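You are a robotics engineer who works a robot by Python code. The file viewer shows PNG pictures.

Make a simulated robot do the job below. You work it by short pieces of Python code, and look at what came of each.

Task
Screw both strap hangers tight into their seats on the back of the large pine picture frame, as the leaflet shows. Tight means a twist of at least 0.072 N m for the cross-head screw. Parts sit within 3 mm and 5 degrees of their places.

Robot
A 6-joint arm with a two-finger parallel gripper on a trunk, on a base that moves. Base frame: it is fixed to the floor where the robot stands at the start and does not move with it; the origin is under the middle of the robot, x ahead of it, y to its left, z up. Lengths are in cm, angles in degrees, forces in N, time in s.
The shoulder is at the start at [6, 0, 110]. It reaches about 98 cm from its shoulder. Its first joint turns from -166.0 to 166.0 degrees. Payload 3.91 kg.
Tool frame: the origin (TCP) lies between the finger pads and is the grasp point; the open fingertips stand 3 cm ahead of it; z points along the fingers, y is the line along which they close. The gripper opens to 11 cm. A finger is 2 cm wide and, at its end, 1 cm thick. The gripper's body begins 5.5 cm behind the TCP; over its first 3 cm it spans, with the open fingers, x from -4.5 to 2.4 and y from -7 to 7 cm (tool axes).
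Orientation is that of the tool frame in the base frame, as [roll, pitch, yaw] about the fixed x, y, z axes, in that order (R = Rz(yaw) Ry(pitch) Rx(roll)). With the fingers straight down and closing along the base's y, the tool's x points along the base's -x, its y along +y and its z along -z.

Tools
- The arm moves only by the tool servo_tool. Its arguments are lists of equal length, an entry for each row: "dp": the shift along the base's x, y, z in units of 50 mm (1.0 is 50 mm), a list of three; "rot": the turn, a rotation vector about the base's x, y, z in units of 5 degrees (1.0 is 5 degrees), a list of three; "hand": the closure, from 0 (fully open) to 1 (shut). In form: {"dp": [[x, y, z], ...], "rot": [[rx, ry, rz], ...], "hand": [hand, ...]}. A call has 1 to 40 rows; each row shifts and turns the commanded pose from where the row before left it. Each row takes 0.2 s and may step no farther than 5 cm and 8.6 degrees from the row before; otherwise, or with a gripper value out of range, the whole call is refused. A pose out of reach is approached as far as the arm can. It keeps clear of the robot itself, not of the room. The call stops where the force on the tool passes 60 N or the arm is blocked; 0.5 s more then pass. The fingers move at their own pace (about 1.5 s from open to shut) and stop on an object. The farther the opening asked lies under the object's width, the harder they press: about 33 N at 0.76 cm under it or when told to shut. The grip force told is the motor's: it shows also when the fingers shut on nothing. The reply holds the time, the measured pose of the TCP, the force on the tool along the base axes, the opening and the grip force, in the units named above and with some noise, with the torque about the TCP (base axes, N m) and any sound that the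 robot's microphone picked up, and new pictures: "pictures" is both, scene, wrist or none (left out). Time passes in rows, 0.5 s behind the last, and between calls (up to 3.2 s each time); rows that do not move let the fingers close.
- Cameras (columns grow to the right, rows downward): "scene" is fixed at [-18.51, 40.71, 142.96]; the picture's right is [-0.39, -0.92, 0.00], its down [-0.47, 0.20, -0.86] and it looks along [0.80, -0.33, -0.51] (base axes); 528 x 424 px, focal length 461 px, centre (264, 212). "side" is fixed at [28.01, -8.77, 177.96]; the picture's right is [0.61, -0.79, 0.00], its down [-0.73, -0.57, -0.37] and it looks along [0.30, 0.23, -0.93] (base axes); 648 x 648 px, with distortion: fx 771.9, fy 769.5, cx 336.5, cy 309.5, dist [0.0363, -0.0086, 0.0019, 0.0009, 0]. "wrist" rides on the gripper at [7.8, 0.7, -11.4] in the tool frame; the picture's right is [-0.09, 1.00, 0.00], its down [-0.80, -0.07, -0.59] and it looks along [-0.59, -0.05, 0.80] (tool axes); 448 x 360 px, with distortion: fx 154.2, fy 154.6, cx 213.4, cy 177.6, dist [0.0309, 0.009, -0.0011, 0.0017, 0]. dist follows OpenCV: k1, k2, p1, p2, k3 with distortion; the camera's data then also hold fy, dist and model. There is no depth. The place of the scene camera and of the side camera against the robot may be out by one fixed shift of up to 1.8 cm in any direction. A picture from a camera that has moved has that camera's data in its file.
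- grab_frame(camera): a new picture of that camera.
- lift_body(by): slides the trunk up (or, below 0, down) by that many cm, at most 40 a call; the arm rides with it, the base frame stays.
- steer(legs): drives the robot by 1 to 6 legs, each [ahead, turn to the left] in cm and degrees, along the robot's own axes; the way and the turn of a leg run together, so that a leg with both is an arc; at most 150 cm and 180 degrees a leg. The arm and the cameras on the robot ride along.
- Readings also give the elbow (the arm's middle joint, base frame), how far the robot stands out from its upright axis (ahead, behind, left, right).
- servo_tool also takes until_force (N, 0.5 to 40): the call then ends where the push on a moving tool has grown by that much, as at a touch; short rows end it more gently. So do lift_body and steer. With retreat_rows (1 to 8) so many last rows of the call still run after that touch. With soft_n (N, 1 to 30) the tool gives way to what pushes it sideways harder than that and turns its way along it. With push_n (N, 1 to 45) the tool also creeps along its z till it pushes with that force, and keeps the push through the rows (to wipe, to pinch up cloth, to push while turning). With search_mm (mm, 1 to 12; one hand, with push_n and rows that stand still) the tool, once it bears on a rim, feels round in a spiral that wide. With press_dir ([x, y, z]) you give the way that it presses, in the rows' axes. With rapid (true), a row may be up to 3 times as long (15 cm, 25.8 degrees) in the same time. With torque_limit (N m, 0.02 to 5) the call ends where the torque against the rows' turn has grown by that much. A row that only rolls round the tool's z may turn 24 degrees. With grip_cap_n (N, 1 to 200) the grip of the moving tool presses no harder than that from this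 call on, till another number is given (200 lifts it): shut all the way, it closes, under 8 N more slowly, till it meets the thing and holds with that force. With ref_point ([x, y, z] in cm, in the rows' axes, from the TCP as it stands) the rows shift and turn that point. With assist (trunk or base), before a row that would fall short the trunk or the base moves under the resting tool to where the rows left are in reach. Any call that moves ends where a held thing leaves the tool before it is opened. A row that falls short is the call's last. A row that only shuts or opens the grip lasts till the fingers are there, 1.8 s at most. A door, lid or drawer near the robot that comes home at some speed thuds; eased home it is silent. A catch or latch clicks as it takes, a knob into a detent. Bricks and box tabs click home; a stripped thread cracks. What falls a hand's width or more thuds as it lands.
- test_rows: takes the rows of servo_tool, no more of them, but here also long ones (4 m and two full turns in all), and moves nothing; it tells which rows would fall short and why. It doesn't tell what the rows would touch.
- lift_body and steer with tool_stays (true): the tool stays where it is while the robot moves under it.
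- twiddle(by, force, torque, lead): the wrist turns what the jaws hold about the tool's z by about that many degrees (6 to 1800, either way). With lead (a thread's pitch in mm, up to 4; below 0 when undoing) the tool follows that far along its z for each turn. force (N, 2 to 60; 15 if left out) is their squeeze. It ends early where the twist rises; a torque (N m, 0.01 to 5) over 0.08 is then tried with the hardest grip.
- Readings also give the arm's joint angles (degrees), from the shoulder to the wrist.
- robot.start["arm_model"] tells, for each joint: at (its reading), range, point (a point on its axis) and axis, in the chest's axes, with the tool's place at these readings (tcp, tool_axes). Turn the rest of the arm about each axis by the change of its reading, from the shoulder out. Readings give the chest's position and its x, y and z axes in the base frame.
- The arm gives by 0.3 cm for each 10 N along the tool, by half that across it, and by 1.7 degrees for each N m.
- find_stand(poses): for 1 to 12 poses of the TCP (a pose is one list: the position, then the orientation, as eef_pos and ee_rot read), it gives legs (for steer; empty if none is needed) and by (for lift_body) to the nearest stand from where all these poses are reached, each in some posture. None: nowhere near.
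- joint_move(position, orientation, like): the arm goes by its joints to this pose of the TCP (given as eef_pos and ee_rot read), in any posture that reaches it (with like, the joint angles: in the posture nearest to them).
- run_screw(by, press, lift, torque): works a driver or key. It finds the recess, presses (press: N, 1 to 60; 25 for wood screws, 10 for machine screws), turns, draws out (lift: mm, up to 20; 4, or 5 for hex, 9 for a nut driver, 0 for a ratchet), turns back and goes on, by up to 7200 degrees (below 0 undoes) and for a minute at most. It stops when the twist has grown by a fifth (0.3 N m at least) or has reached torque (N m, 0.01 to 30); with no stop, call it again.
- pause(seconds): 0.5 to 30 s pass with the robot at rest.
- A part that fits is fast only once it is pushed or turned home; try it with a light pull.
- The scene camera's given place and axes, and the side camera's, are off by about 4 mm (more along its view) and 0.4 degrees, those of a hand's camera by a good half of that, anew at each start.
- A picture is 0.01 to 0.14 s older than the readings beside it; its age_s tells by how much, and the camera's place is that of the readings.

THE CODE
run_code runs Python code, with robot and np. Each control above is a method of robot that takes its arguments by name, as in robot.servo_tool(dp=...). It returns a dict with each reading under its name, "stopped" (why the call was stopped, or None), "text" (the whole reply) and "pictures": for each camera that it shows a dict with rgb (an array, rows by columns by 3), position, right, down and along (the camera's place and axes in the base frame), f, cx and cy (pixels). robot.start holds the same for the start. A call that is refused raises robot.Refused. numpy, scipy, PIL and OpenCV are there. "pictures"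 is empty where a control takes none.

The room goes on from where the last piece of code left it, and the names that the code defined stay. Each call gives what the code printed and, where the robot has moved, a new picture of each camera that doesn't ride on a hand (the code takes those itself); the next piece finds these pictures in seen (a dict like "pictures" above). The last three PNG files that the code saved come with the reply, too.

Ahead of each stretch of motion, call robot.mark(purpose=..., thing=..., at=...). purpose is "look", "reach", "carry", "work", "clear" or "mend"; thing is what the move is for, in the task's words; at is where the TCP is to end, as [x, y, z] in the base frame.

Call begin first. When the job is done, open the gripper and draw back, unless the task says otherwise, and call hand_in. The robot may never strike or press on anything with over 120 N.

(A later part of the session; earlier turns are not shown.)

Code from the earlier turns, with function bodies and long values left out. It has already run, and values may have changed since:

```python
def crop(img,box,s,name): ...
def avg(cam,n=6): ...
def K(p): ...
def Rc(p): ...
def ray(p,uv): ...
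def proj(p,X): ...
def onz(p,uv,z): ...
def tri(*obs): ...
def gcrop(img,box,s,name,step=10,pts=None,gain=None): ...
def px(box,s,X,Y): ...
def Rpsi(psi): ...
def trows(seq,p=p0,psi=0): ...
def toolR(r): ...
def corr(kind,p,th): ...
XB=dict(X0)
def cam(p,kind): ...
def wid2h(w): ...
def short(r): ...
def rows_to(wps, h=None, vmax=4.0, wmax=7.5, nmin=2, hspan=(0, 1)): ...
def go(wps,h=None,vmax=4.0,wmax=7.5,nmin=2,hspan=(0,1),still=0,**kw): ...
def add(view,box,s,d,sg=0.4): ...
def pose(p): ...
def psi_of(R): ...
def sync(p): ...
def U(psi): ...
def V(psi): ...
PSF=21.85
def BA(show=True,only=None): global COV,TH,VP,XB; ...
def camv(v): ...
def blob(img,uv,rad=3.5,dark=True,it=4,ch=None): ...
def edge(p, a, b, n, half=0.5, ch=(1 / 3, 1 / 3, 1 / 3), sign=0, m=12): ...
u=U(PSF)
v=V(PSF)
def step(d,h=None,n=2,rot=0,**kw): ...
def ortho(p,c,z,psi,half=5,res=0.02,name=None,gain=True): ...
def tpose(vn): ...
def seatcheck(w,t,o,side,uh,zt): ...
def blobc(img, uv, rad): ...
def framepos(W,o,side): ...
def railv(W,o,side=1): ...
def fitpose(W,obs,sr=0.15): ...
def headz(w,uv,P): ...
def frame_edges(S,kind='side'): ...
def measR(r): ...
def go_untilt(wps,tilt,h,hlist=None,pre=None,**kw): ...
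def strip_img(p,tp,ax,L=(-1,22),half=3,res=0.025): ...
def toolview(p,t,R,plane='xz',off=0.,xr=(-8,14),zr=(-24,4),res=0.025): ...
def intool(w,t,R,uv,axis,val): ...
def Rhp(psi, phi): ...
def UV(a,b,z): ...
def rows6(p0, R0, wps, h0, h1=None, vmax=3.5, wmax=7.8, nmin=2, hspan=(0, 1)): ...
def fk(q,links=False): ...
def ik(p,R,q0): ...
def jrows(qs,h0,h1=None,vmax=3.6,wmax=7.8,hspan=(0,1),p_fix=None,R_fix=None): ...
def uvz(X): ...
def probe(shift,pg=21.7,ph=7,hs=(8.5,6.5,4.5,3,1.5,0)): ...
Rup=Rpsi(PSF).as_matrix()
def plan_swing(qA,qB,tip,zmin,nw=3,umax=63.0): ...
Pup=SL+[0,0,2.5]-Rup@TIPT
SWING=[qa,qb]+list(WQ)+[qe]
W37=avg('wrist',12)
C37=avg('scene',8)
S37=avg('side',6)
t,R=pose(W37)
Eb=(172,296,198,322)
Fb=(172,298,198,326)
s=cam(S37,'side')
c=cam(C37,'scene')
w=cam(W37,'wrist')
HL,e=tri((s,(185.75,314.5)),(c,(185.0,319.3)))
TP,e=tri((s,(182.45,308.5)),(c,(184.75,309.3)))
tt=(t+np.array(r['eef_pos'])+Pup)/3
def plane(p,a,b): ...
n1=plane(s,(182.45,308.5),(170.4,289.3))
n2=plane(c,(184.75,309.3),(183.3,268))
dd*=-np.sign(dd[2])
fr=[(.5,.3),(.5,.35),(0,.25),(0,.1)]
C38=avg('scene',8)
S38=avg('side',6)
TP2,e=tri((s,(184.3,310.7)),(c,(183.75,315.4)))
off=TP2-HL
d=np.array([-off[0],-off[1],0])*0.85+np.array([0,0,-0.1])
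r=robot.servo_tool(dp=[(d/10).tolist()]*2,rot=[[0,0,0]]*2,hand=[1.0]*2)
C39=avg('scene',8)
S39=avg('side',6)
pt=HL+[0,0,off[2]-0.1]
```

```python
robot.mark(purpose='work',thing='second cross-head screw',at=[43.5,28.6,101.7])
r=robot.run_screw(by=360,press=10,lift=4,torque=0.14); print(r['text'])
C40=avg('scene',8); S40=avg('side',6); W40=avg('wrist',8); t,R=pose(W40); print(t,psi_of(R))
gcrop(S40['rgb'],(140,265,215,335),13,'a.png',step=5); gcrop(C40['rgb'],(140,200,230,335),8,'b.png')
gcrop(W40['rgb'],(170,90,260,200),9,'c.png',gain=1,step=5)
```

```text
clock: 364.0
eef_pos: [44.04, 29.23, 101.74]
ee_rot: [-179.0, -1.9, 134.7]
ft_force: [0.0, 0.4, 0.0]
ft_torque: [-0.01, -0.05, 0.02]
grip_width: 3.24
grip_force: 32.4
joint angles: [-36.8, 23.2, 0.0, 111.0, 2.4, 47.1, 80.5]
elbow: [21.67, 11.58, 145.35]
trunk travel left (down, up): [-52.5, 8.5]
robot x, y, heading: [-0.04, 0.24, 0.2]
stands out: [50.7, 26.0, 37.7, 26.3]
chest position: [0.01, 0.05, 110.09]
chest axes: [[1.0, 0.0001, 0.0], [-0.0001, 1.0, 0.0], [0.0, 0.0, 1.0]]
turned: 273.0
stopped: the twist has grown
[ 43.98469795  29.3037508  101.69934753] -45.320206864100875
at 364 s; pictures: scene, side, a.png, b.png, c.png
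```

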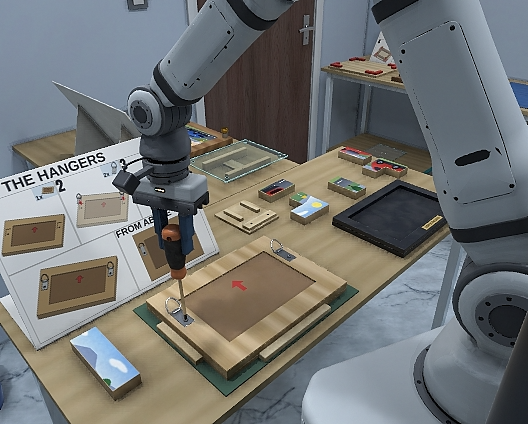

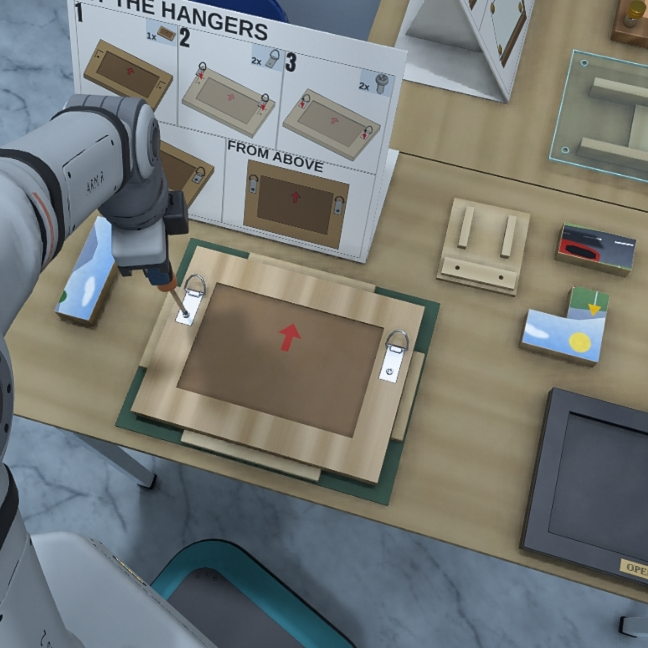

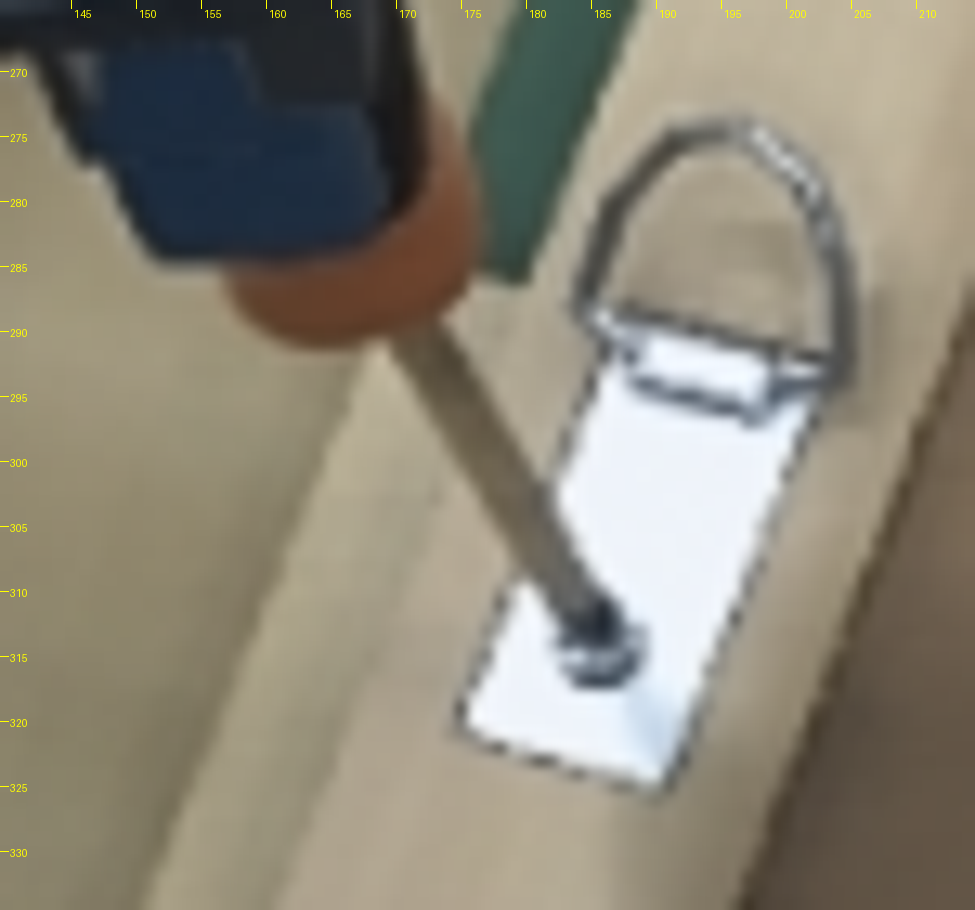

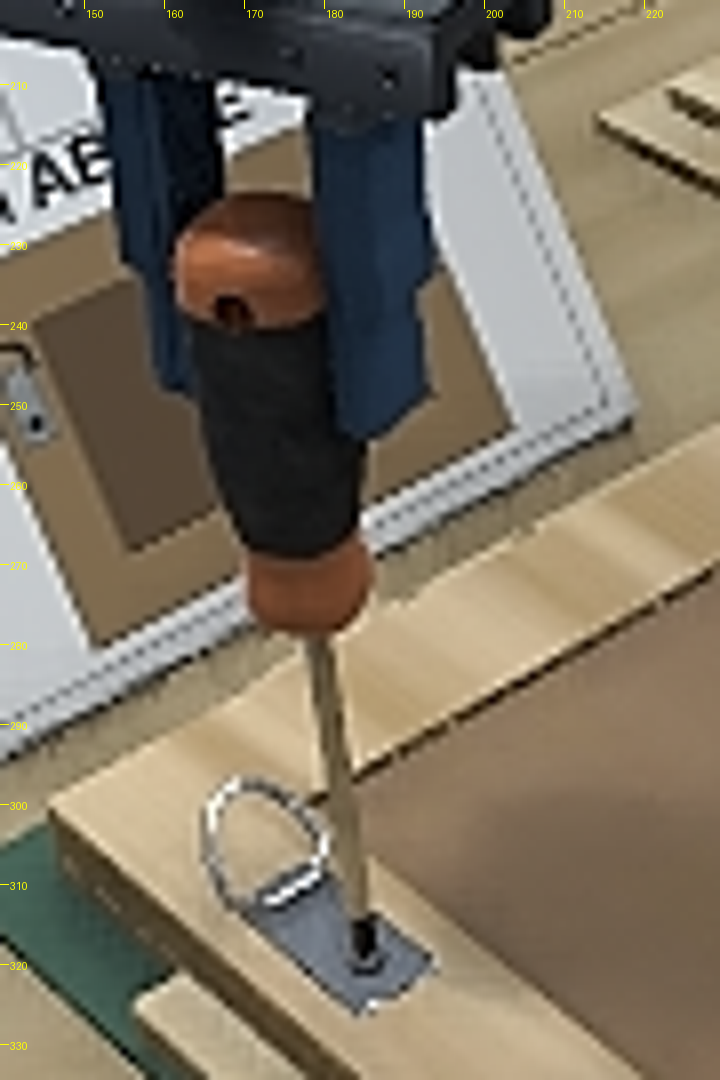

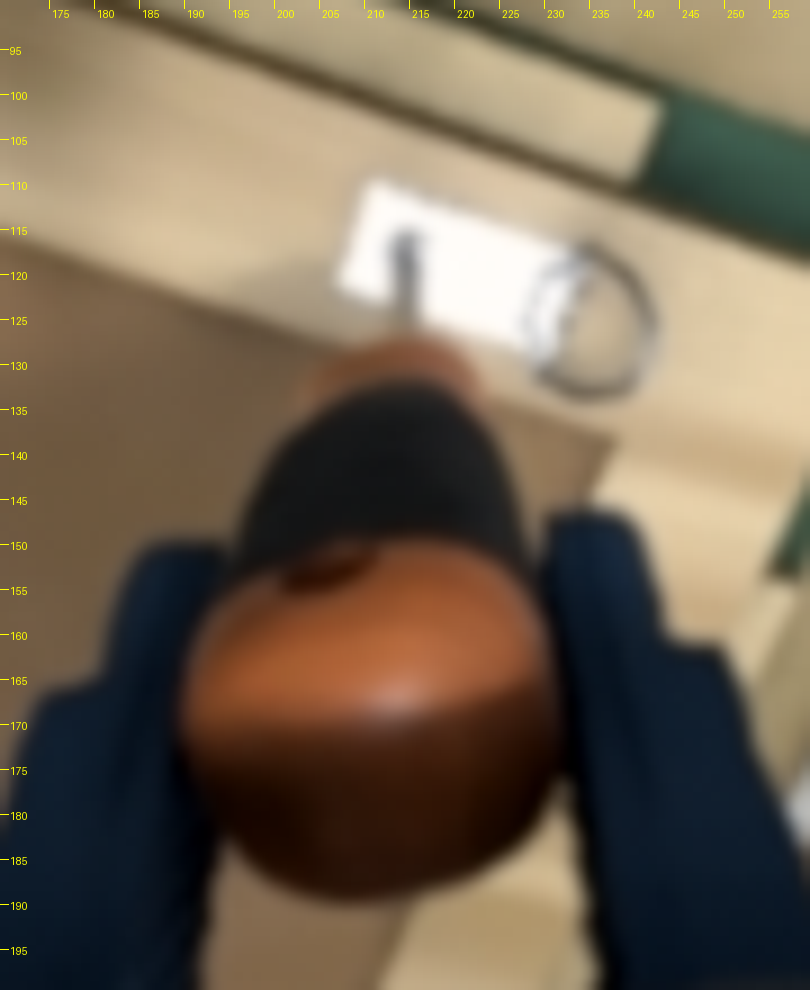

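```python
robot.mark(purpose='work',thing='second cross-head screw',at=[44.0,29.27,101.6])
r=robot.servo_tool(dp=[[0,0,0]]*5,rot=[[0,0,0]]*5,hand=[1.0]*5,push_n=10,press_dir=[0,0,-1]); short(r)
r=robot.servo_tool(dp=[[0,0,0]]*6,rot=[[0,0,-0.25]]*6,hand=[1.0]*6,torque_limit=0.18,ref_point=[-0.08,0.04,-18.65]); print(r['text'])
```

```text
{'stopped': None, 'clock': 365.1, 'eef_pos': [44.04, 29.23, 101.73], 'ee_rot': [-179.0, -1.9, 134.7], 'ft_force': [0.0, 0.0, 6.7], 'ft_torque': [0.02, 0.05, 0.01], 'grip_width': 3.24, 'grip_force': 33.1, 'joint angles': [-36.8, 23.3, 0.0, 110.9, 2.4, 47.1, 80.5]}
clock: 367.1
eef_pos: [44.04, 29.26, 101.73]
ee_rot: [-179.1, -1.8, 127.5]
ft_force: [-0.2, -0.6, 8.5]
ft_torque: [-0.05, 0.08, 0.11]
grip_width: 3.24
grip_force: 33.0
joint angles: [-36.8, 23.2, 0.0, 111.0, 2.6, 46.8, 87.5]
elbow: [21.42, 11.53, 145.49]
joints allow a turn about the tool's z of: [80.0, -260.0]
trunk travel left (down, up): [-52.5, 8.5]
robot x, y, heading: [-0.04, 0.24, 0.2]
stands out: [50.7, 26.0, 38.3, 26.3]
chest position: [-0.02, 0.03, 110.11]
chest axes: [[1.0, 0.0001, 0.0003], [-0.0001, 1.0, 0.0002], [-0.0003, -0.0002, 1.0]]
at 367 s; pictures: scene, side
```

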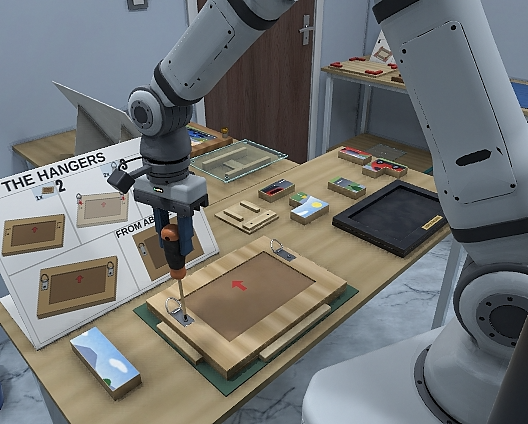

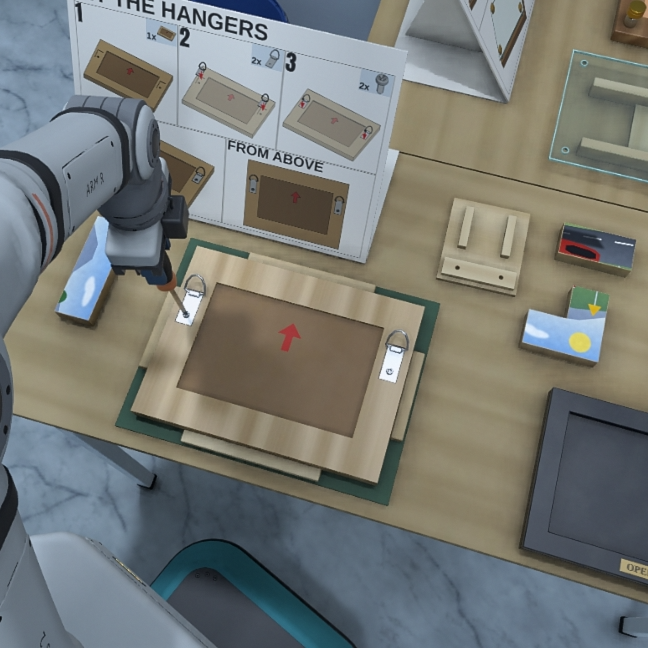

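```python
T=[]
for i in range(5):
    r=robot.pause(seconds=0.5); T.append(r['ft_torque']); print(r['clock'],r['ft_torque'],r['ee_rot'],r.get('mean force'))
print(np.mean(T,0))
```

```text
367.7 [-0.05, 0.05, 0.05] [-179.1, -1.9, 127.4] [-0.42, -0.37, 7.91]
368.3 [-0.04, 0.06, 0.08] [-179.0, -1.9, 127.4] [0.07, -0.62, 8.01]
368.8 [0.0, 0.03, 0.03] [-179.0, -1.9, 127.4] [-0.3, -0.08, 7.67]
369.4 [-0.05, 0.02, 0.05] [-179.0, -1.9, 127.4] [-0.05, -0.13, 7.46]
369.9 [0.01, 0.06, 0.09] [-179.0, -1.9, 127.4] [-0.07, 0.02, 7.82]
[-0.026  0.044  0.06 ]
at 370 s; pictures: scene, side
```

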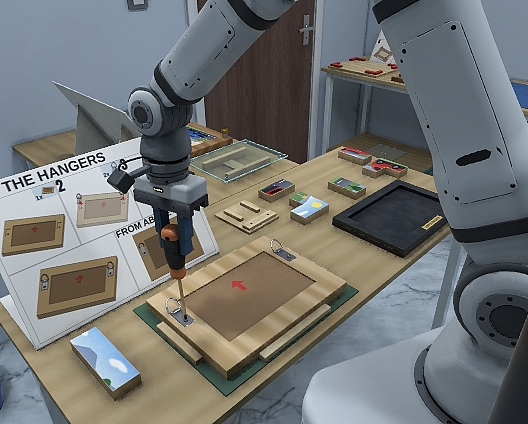

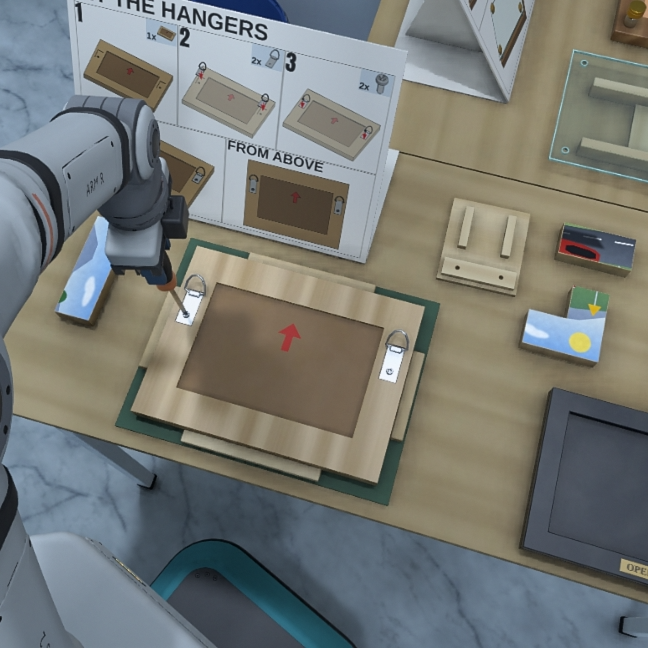

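```python
def wind(deg,n,lim=0.18,ref=[-0.08,0.04,-18.65],k=4):
    r=robot.servo_tool(dp=[[0,0,0]]*n,rot=[[0,0,-deg/5/n]]*n,hand=[1.0]*n,torque_limit=lim,ref_point=ref)
    print(r['stopped'],r['ft_torque'],r['ft_force'],r['ee_rot'],r['eef_pos'],[l for l in r['text'].split('\n') if 'sound' in l or 'heard' in l])
    T=[r['ft_torque'][2]]
    if not r['stopped']:
        for i in range(k):
            r=robot.pause(seconds=0.5); T.append(r['ft_torque'][2])
    print(T,np.mean(T).round(3),r.get('mean force')); return r
r=wind(6,5)
```

```text
None [-0.12, -0.08, 0.15] [0.9, -0.6, 7.9] [-179.1, -1.7, 121.4] [44.08, 29.26, 101.62] []
[0.15, 0.06, 0.01, 0.06, 0.0] 0.056 [0.06, -0.46, 7.42]
at 374 s; pictures: scene, side
```

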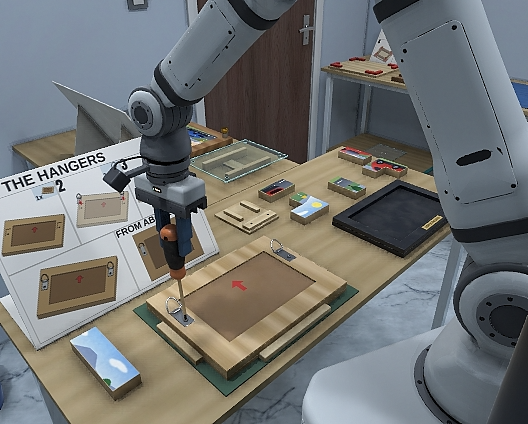

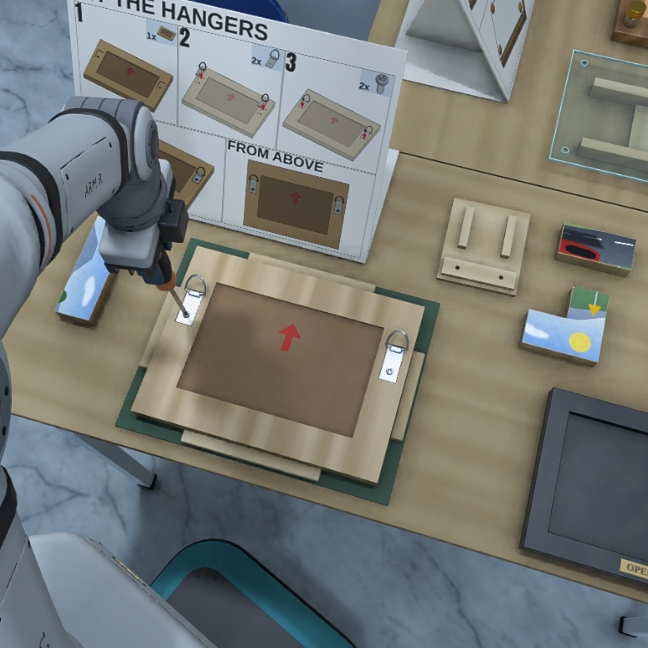

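```python
S41=avg('side',8); C41=avg('scene',8); W41=avg('wrist',4); t,R=pose(W41)
s=cam(S41,'side'); c=cam(C41,'scene')
q=blob(S41['rgb'],proj(s,XB['hR']+[0,0,.27]),4.0); HR=onz(s,q,83.05); print(q,HR)
gcrop(S41['rgb'],(376,358,402,384),36,'a.png',step=2,pts=[q])
tn=(t+np.array(r['eef_pos']))/2; Rn=measR(r)
TIPT=Rn.inv().apply(np.array([HL[0],HL[1],82.98])-tn); print('tip in tool',TIPT.round(2))
Pend=HR+[0,0,1.0]-Rup@TIPT
ps=psi_of(Rn.as_matrix()); print(ps)
wps=[(tn+[0,0,1.6],ps,90),((tn*0.85+Pend*0.15)*[1,1,0]+[0,0,105.0],ps+16,90),((tn*0.15+Pend*0.85)*[1,1,0]+[0,0,104.8],PSF-10,90),(Pend+[0,0,0.9],PSF,90),(Pend,PSF,90)]
rows,Z,Rs=rows6(tn,Rn,wps,1.0,vmax=2.6,wmax=7.0)
for z,Rr in zip(Z,Rs): print(uvz(z[:3]+Rr.apply(TIPT)),end=' ')
txt=robot.test_rows(**rows)['text']; print(txt)
if txt.startswith('every'):
    robot.mark(purpose='carry',thing='screwdriver',at=Pend.round(2).tolist())
    r=robot.servo_tool(**rows); short(r)
    C42=avg('scene',10); S42=avg('side',6); W42=avg('wrist',12); t,R=pose(W42); print(Pend,t)
    pt=HR+[0,0,1.0]
    gcrop(C42['rgb'],(275,238,301,266),34,'b.png',step=2,pts=proj(c,[pt,HR]))
    gcrop(W42['rgb'],(198,100,232,134),28,'c.png',gain=1,step=2,pts=proj(cam(W42,'wrist'),[t+R@TIPT,HR]))
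```

```text
[388.45491326 371.56175545] [54.05782404  3.60326827 83.05      ]
tip in tool [-0.49  0.13 18.71]
-58.80000000000003
[51.7 10.9 83. ] [51.7 10.6 83.8] [51.8  9.8 85.3] [51.8  8.  86. ] [51.8  6.2 86.3] [51.9  4.1 86.3] [51.9  1.9 86.3] [51.8 -0.5 86.3] [51.8 -2.9 86.2] [51.8 -5.4 86.2] [51.8 -7.9 86.2] [ 51.7 -10.4  86.1] [ 51.6 -12.9  86.1] [ 51.6 -15.4  85.7] [ 51.5 -16.8  84.8] [ 51.5 -16.8  84. ] every row is in reach
{'stopped': None, 'clock': 377.1, 'eef_pos': [53.86, 3.17, 102.41], 'ee_rot': [179.9, -0.3, -158.2], 'ft_force': [0.9, 0.0, -1.3], 'ft_torque': [0.02, 0.01, 0.01], 'grip_width': 3.25, 'grip_force': 32.4, 'joint angles': [-3.9, 22.0, 0.0, 111.5, -0.1, 46.7, -17.8]}
[ 53.65168345   3.30009684 102.76194142] [ 53.76020812   3.21648297 102.52139922]
at 377 s; pictures: scene, side, a.png, b.png, c.png
```

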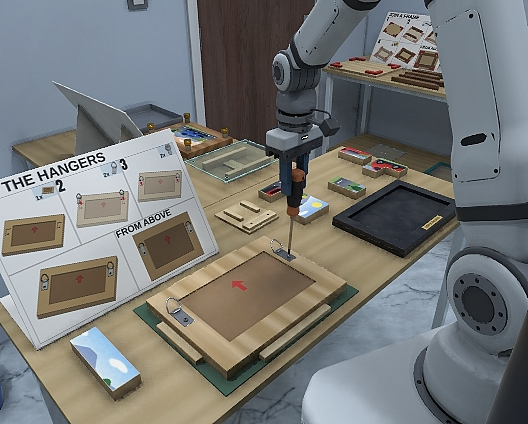

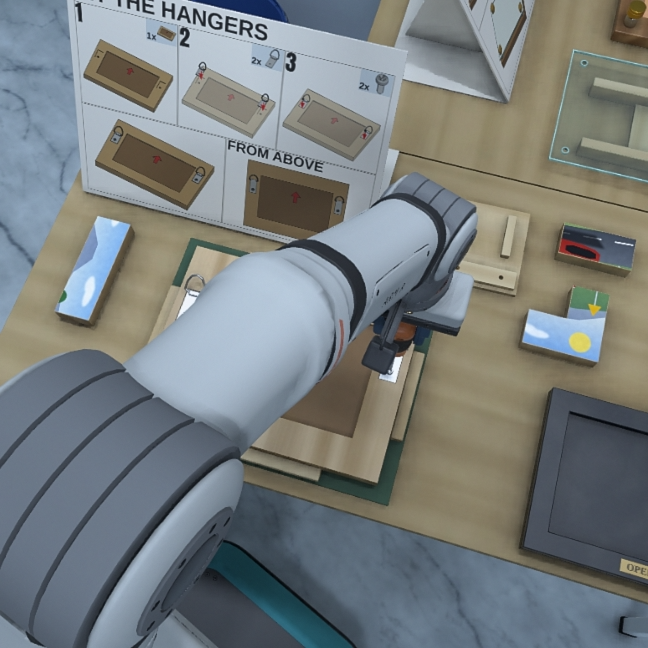

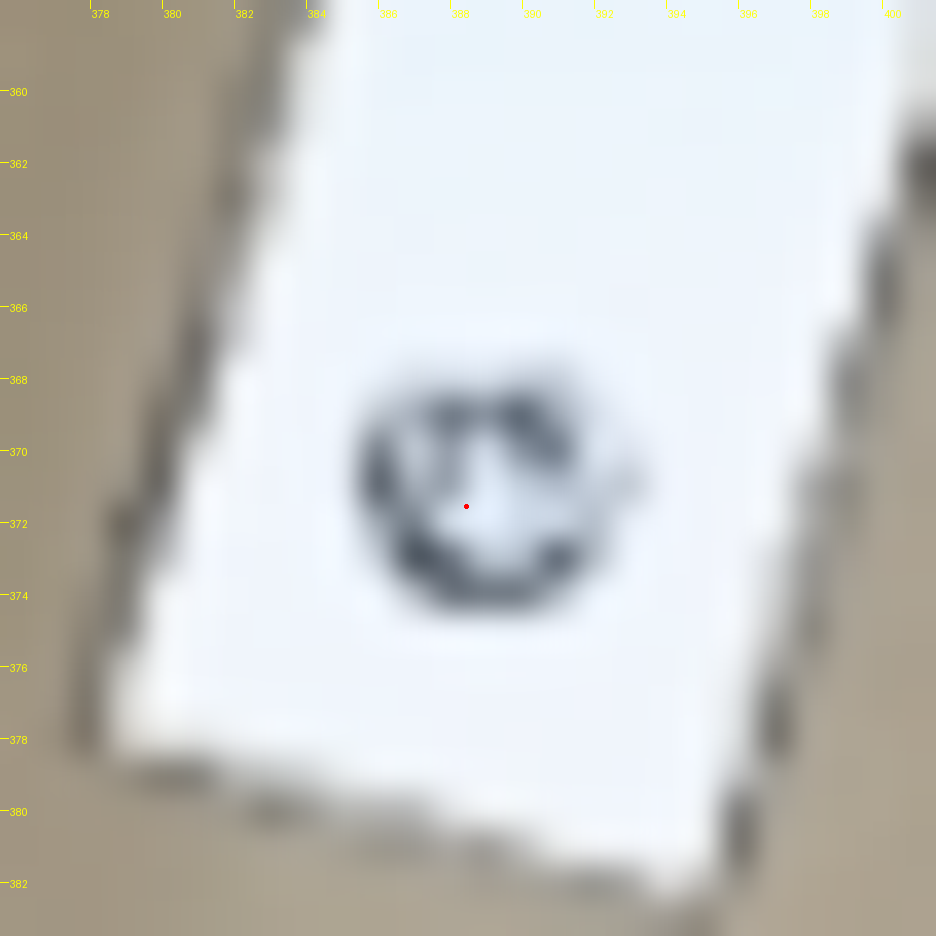

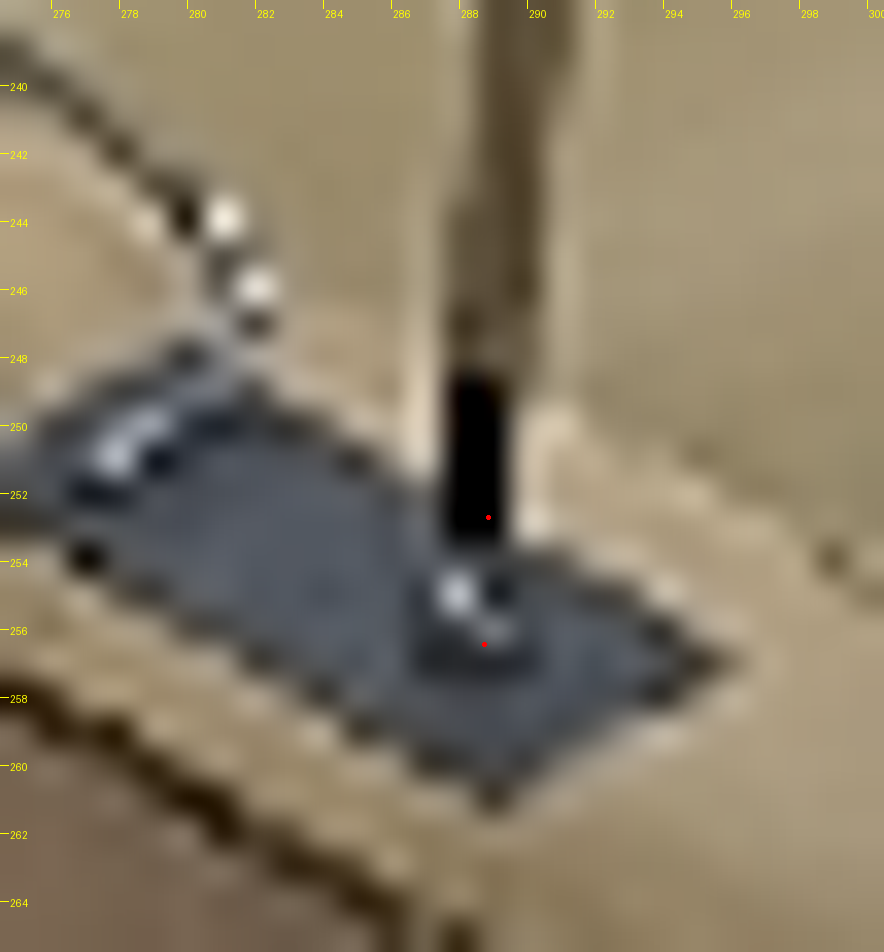

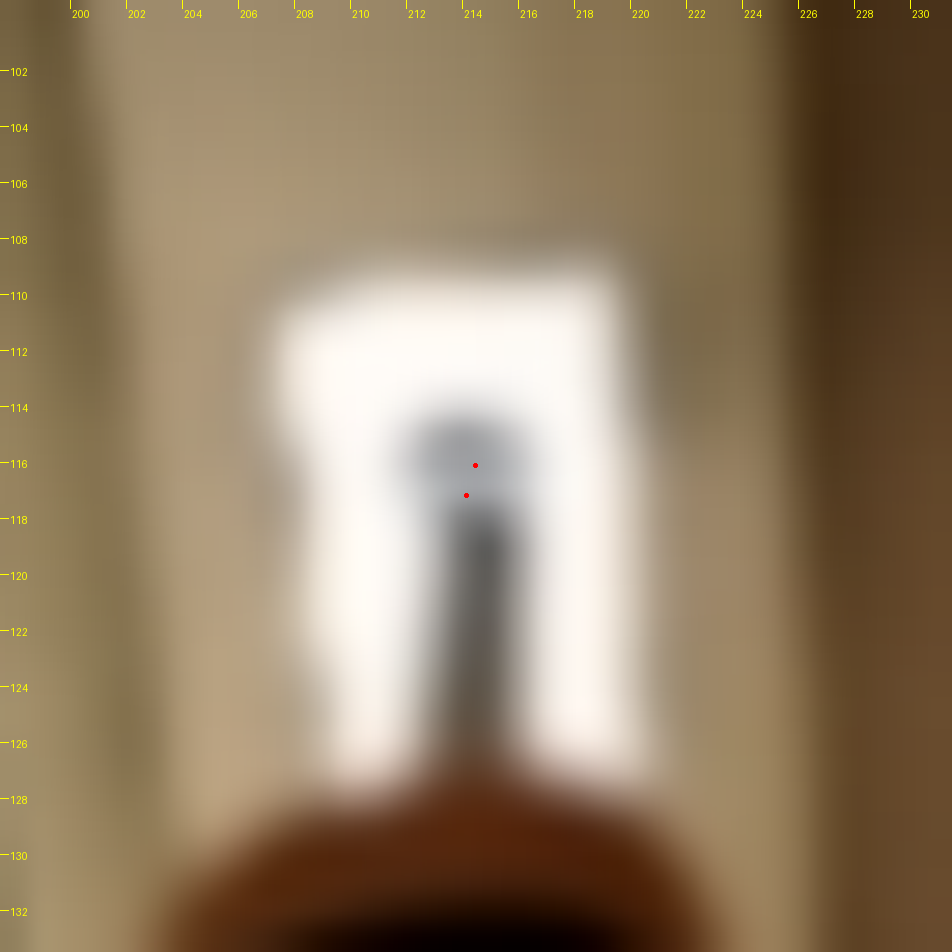

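```python
w=cam(W42,'wrist')
H2,e1=tri((w,(214.1,116.2)),(c,(288.5,255.9))); T2,e2=tri((w,(214.9,117.8)),(c,(288.4,253.6))); print(H2.round(2),T2.round(2),uvz((T2-H2)*10)/10,np.round(e1+e2,2))
HRb=onz(s,(389.2,371.1),83.05); print(HRb)
gcrop(S42['rgb'],(376,350,410,384),28,'a.png',step=2,pts=proj(s,[HRb,HRb+[0,0,0.7],HRb+[0,0,3]]))
```

```text
[54.11  3.58 83.14] [54.12  3.69 83.8 ] [0.06 0.1  0.66] [0.06 0.06 0.01 0.01]
[54.16617493  3.56536519 83.05      ]
at 377 s; pictures: a.png
```

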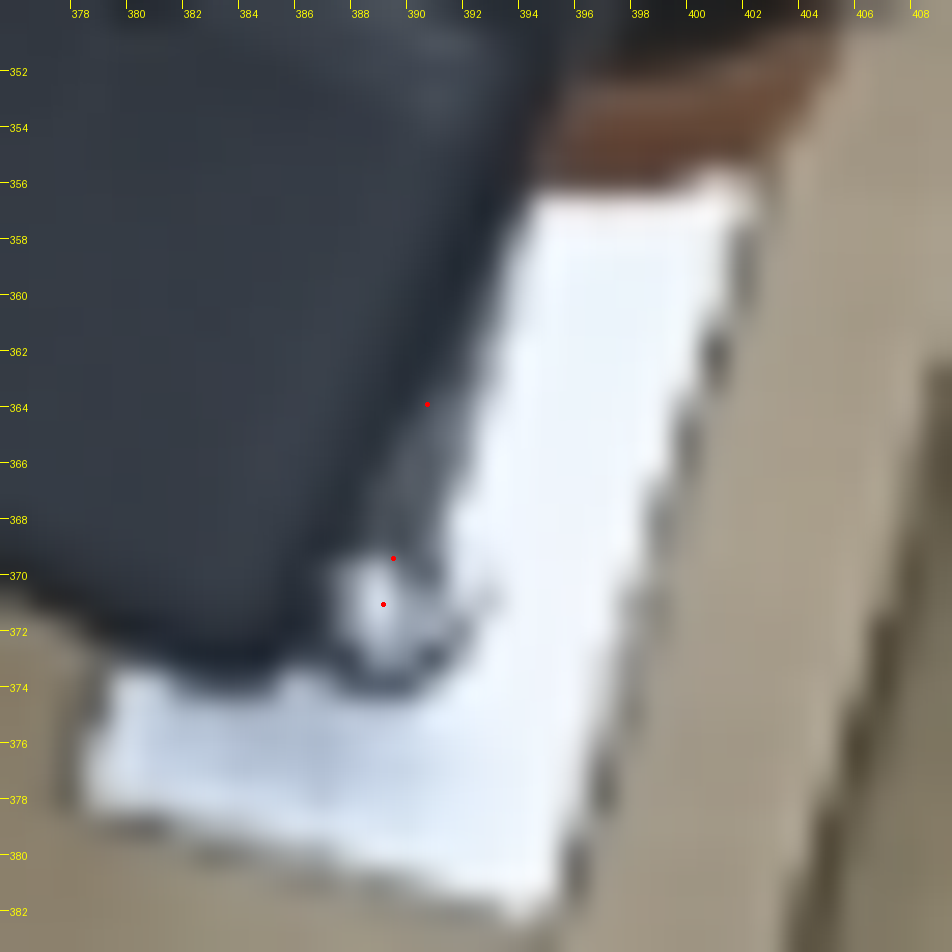

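```python
robot.mark(purpose='work',thing='cross-head screw',at=[53.9,3.4,101.7])
r=robot.run_screw(by=540,press=10,lift=4,torque=0.14); print(r['text'])
C43=avg('scene',8); S43=avg('side',6); W43=avg('wrist',8); t,R=pose(W43); print(t,psi_of(R))
gcrop(C43['rgb'],(255,140,335,275),8,'b.png')
gcrop(W43['rgb'],(170,90,260,200),9,'c.png',gain=1,step=5)
```

```text
clock: 394.6
eef_pos: [54.24, 3.72, 101.66]
ee_rot: [-179.1, -1.9, -171.0]
ft_force: [0.6, -0.3, 0.3]
ft_torque: [-0.01, 0.03, -0.02]
grip_width: 3.25
grip_force: 33.3
joint angles: [-4.8, 23.8, 0.0, 109.9, -1.4, 48.0, -3.2]
elbow: [25.44, 1.82, 145.01]
trunk travel left (down, up): [-52.5, 8.5]
robot x, y, heading: [-0.04, 0.24, 0.2]
stands out: [59.8, 26.0, 26.3, 26.3]
chest position: [0.01, 0.05, 110.09]
chest axes: [[1.0, 0.0001, 0.0], [-0.0001, 1.0, 0.0], [0.0, 0.0, 1.0]]
turned: 4.0
stopped: the twist has grown
[ 54.25611796   3.77237303 101.64558586] 9.059777126197131
at 395 s; pictures: scene, side, b.png, c.png
```

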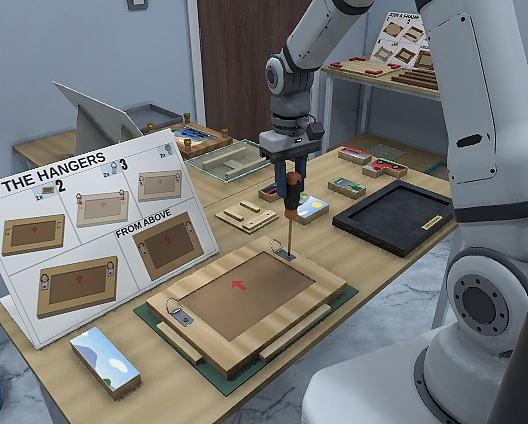

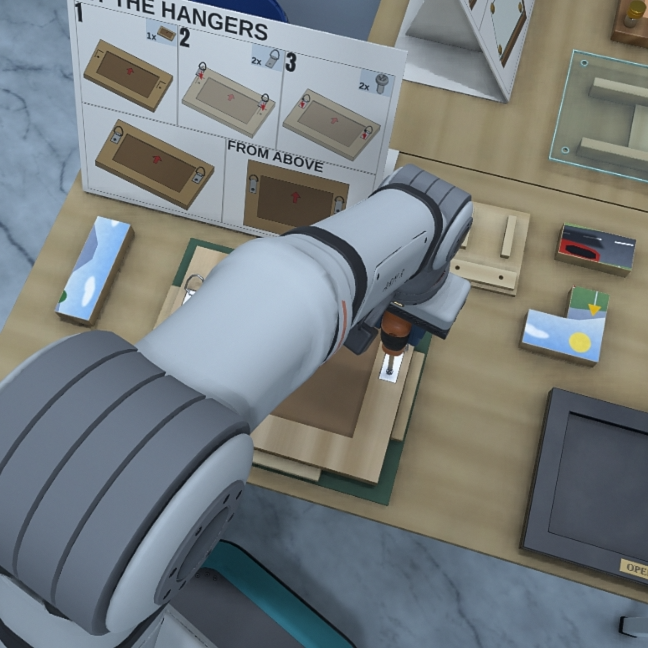

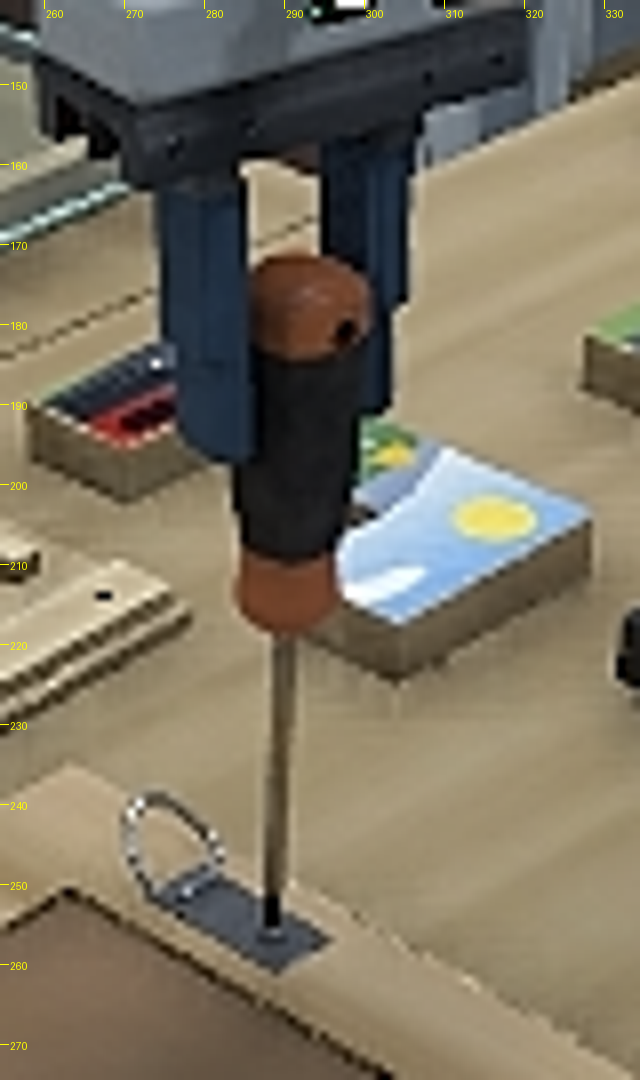

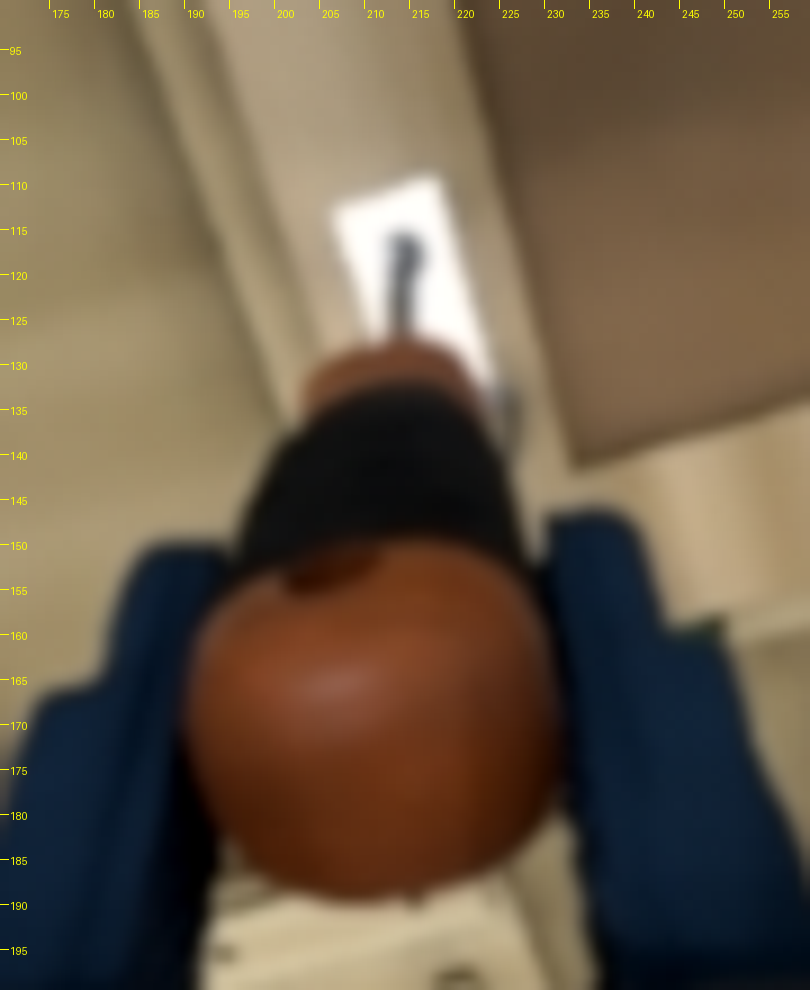

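```python
robot.mark(purpose='work',thing='cross-head screw',at=[54.24,3.73,101.55])
r=robot.servo_tool(dp=[[0,0,0]]*6,rot=[[0,0,0]]*6,hand=[1.0]*6,push_n=12,press_dir=[0,0,-1]); short(r)
refR=(HRb-np.array([54.25,3.74,101.65])).tolist(); print(refR)
r=wind(7,12,lim=0.18,ref=refR,k=2)
```

```text
{'stopped': None, 'clock': 396.1, 'eef_pos': [54.24, 3.73, 101.66], 'ee_rot': [-179.1, -1.9, -171.0], 'ft_force': [-1.2, -0.6, 12.1], 'ft_torque': [-0.04, 0.13, 0.02], 'grip_width': 3.25, 'grip_force': 32.8, 'joint angles': [-4.9, 24.0, 0.0, 109.8, -1.4, 48.1, -3.2]}
[-0.08382506741697426, -0.17463481412706905, -18.60000000000001]
stopped in row 10: the torque grew by the amount asked; the commanded pose is now the measured one [0.03, -0.01, 0.05] [-0.8, 0.2, 0.3] [-178.9, -1.9, -176.3] [54.26, 3.81, 101.66] []
[0.05] 0.05 None
at 399 s; pictures: scene, side
```

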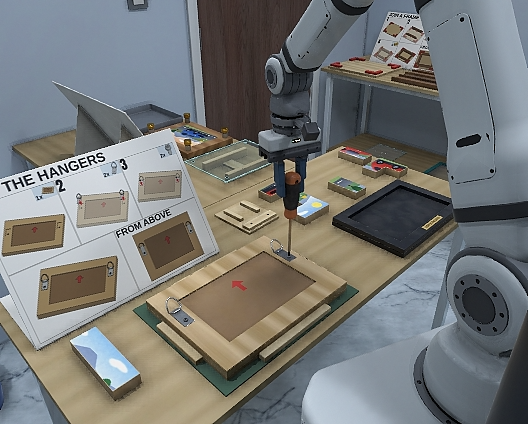

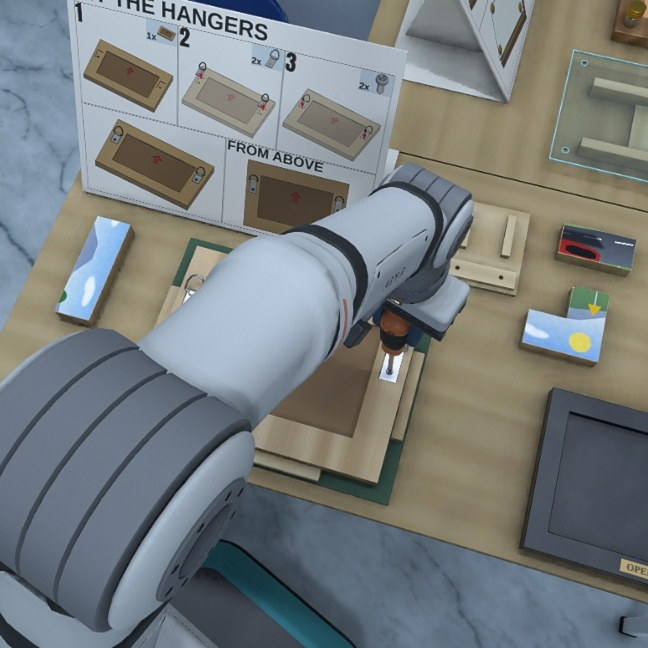

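```python
import inspect
print(r['eef_pos'], r['ee_rot'], r.keys())
print(len(SWING))
for q in SWING:
    o=fk(q); print(np.round(q,1), o)
```

```text
[54.26, 3.81, 101.66] [-178.9, -1.9, -176.3] dict_keys(['stopped', 'text', 'clock', 'eef_pos', 'ee_rot', 'ft_force', 'ft_torque', 'grip_width', 'grip_force', 'joint angles', 'elbow', "joints allow a turn about the tool's z of", 'trunk travel left (down, up)', 'robot x, y, heading', 'stands out', 'chest position', 'chest axes', 'stopped in row 10', 'pictures'])
8
[-72.8  69.3   0.  131.7  55.5 -94.9  17.4] (array([34.07650533, 33.72508741, 82.31916863]), array([[-0.11738043, -0.29117893,  0.9494402 ],
       [-0.03366454,  0.95666656,  0.28923316],
       [-0.99251627,  0.00198783, -0.12209632]]))
[-72.8  62.7   0.  135.9  55.4 -93.5  15.5] (array([34.07650533, 33.72508741, 86.31916863]), array([[-0.11738043, -0.29117893,  0.9494402 ],
       [-0.03366454,  0.95666656,  0.28923316],
       [-0.99251627,  0.00198783, -0.12209632]]))
[-72.7  51.7   0.  141.2  55.  -88.3  10.6] (array([34.07650533, 33.72508741, 91.81916863]), array([[-0.14983646, -0.28736052,  0.94603012],
       [-0.04495309,  0.95782251,  0.28382264],
       [-0.98768835, -0.00000001, -0.15643446]]))
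[-65.2  28.    0.  144.1  49.9 -55.4   1.1] (array([35.933573  , 33.9783238 , 97.53761952]), array([[-0.50329565, -0.25743954,  0.82487478],
       [-0.02471711,  0.95848829,  0.28405859],
       [-0.86376072,  0.12257692, -0.48876613]]))
[-47.8  12.4   0.  141.5  34.6 -20.3  -2.7] (array([ 39.67895932,  31.16332003, 102.14497576]), array([[-0.7442942 , -0.30235347,  0.59549018],
       [-0.08589207,  0.92758153,  0.36361393],
       [-0.66230561,  0.21948783, -0.7163633 ]]))
[-36.8   7.3   0.  131.2  12.4  14.8   6.4] (array([ 41.73678046,  28.1984422 , 105.89975879]), array([[-0.87165523, -0.3621545 ,  0.3302443 ],
       [-0.25940729,  0.91258144,  0.31607435],
       [-0.41584256,  0.18984007, -0.88940189]]))
[-38.2  15.9   0.  112.1  -1.5  48.2  17.3] (array([ 43.57873544,  29.05112882, 107.35      ]), array([[-0.92590045, -0.37217796,  0.06474527],
       [-0.37127134,  0.9281614 ,  0.02596183],
       [-0.06975647, -0.00000001, -0.99756406]]))
[-37.1  19.4   0.  112.2   0.   48.4  15.2] (array([ 43.52359379,  28.3825786 , 104.35      ]), array([[-0.9281614 , -0.37217796,  0.        ],
       [-0.37217795,  0.9281614 ,  0.00000001],
       [ 0.        , -0.        , -1.00000001]]))
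at 399 s; pictures: none, as the robot has not moved
```

```python
p0=np.array(r['eef_pos']); R0=measR(r)
R0m=R0.as_matrix() if hasattr(R0,'as_matrix') else R0
qj=np.array(r['joint angles'],float)
q0,c=ik(p0,R0m,qj); print(np.round(q0,1),c)
tip=np.array([-0.5,0.25,18.7])
print('tip',p0+R0m@tip)
qL,c=ik(p0-R0m[:,2]*2.5,R0m,q0); print(np.round(qL,1),c)
qL2,c=ik(p0-R0m[:,2]*2.5+np.array([-0.5,0.8,3.2]),R0m,qL); print(np.round(qL2,1),c)
WB=plan_swing(qL2,SWING[2],tip,89.0,nw=3)
BACK=[q0,qL,*WB,SWING[1]]
rows,QQ,PP=jrows(BACK,1.0,vmax=2.8,wmax=6.2)
print(len(rows['dp']))
for q,(p,R) in zip(QQ,PP):
    T=p+R@tip; cm=p+R@np.array([7.8,0.7,-11.4])
    print(np.round(q[[0,1,3,4,5,6]],0),np.round(p,1),'tip',np.round(uvz(T),1),'cam',np.round(uvz(cm),1))
print(robot.test_rows(**rows)['text'] if len(rows['dp'])<=40 else 'long')
```

```text
[ -4.9  24.1   0.  109.8  -1.4  48.    2.2] 8.959763078108864e-19
tip [54.14696569  3.6934244  82.95235094]
[ -5.   22.1   0.  108.3  -1.4  51.5   2.1] 6.862443620741364e-22
[ -5.9  19.1   0.  107.1  -1.2  55.7   2.9] 1.6375349086380692e-20
24
[ -5.  24. 110.  -1.  48.   2.] [ 54.3   3.8 101.7] tip [ 51.6 -16.7  83. ] cam [ 45.  -13.5 113.3]
[ -5.  23. 109.  -1.  49.   2.] [ 54.3   3.8 102.5] tip [ 51.7 -16.7  83.8] cam [ 45.1 -13.5 114.1]
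[ -5.  22. 108.  -1.  52.   2.] [ 54.3   3.9 104.4] tip [ 51.7 -16.7  85.7] cam [ 45.1 -13.4 116.1]
[ -6.  19. 107.  -1.  56.   3.] [ 53.8   4.5 107.1] tip [ 51.4 -15.9  88.4] cam [ 45.  -12.6 118.7]
[ -7.  16. 110.   1.  52.   2.] [ 53.2   6.2 108.7] tip [ 53.  -13.9  90.1] cam [ 43.9 -11.1 119.8]
[ -8.  12. 115.   6.  45.  -1.] [ 52.    8.  108.7] tip [ 54.5 -11.1  90.3] cam [ 42.4  -9.3 119.1]
[ -9.   9. 121.  11.  37.  -3.] [ 50.6   9.7 108.2] tip [55.8 -8.5 90.2] cam [ 40.8  -7.5 117.6]
[-11.   7. 127.  17.  28.  -6.] [ 49.4  11.4 107.2] tip [57.1 -6.3 89.9] cam [ 39.5  -5.4 115.7]
[-14.   7. 131.  24.  19.  -8.] [ 48.4  13.7 106. ] tip [58.5 -3.8 89.4] cam [ 38.7  -2.8 113.6]
[-18.   6. 135.  31.  12. -11.] [ 47.2  16.  105.1] tip [59.3 -1.3 89.1] cam [ 38.1   0.  112. ]
[-24.   6. 138.  37.   4. -13.] [ 45.8  18.3 104.5] tip [59.9  1.1 89.1] cam [ 37.3   3.  110.6]
[-30.   6. 141.  44.  -6. -14.] [ 44.8  20.8 104.5] tip [61.2  3.  90.1] cam [ 36.8   6.1 109.4]
[-37.   7. 142.  48. -15. -13.] [ 43.9  23.3 104.5] tip [62.5  4.9 91.1] cam [ 36.7   9.1 108.2]
[-43.  10. 143.  52. -23. -12.] [ 42.6  25.4 103.5] tip [62.6  6.8 90.7] cam [ 36.1  11.9 106.5]
[-49.  13. 143.  54. -30. -10.] [ 41.1  27.3 102.1] tip [62.3  8.5 89.9] cam [ 35.3  14.4 104.4]
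[-55.  17. 144.  57. -38.  -8.] [ 39.4  28.9 100.5] tip [62.   9.9 89.1] cam [ 34.3  16.6 102. ]
[-60.  22. 144.  58. -48.  -5.] [38.2 30.2 99.2] tip [62.2 11.  89.1] cam [33.6 18.3 99.3]
[-64.  27. 144.  58. -56.  -3.] [37.6 31.1 98.4] tip [62.8 11.8 89.9] cam [33.3 19.1 97.1]
[-67.  32. 144.  57. -65.   0.] [36.9 32.1 97.4] tip [63.3 13.1 90.6] cam [33.1 19.9 94.8]
[-69.  38. 143.  56. -73.   3.] [36.  33.1 96.3] tip [63.5 14.7 91.2] cam [32.8 20.4 92.3]
[-72.  45. 142.  55. -82.   7.] [34.8 33.8 94.5] tip [63.2 16.5 91. ] cam [32.3 20.8 89.2]
[-73.  52. 141.  55. -88.  11.] [34.1 33.7 91.8] tip [62.7 17.2 89.4] cam [31.8 20.4 85.9]
[-73.  58. 139.  55. -92.  13.] [34.  33.6 89.1] tip [62.6 17.2 87.1] cam [31.8 20.2 82.9]
[-73.  61. 137.  55. -93.  15.] [34.1 33.7 87.2] tip [62.7 17.3 85.4] cam [32.  20.3 80.8]
[-73.  63. 136.  55. -94.  15.] [34.1 33.7 86.3] tip [62.8 17.3 84.5] cam [32.  20.4 80. ]
every row is in reach
at 399 s; pictures: scene, side
```

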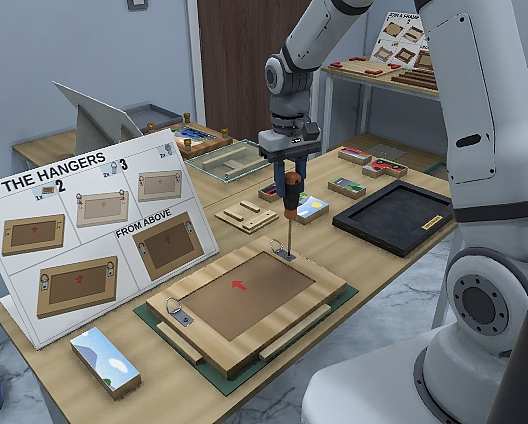

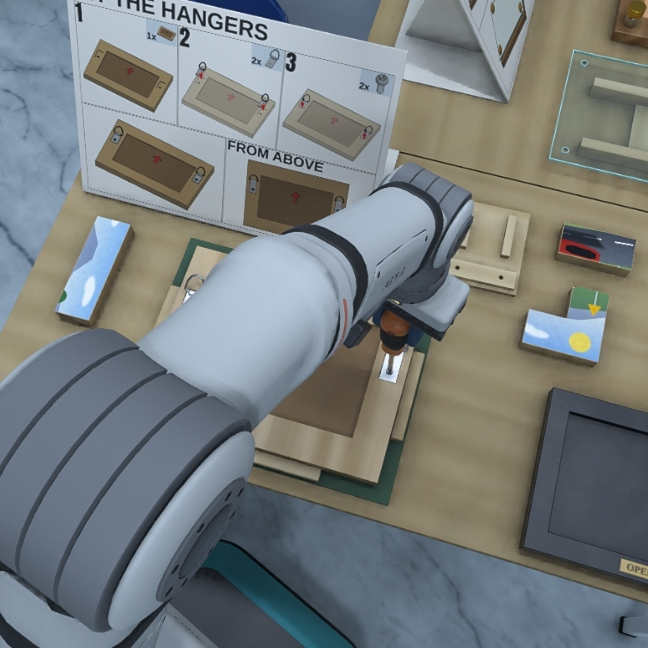

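```python
cs=cam(seen['side'],'side')
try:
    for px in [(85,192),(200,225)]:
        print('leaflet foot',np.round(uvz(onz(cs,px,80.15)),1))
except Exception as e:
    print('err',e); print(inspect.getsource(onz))
```

```text
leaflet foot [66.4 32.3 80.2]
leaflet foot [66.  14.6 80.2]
at 399 s; pictures: none, as the robot has not moved
```

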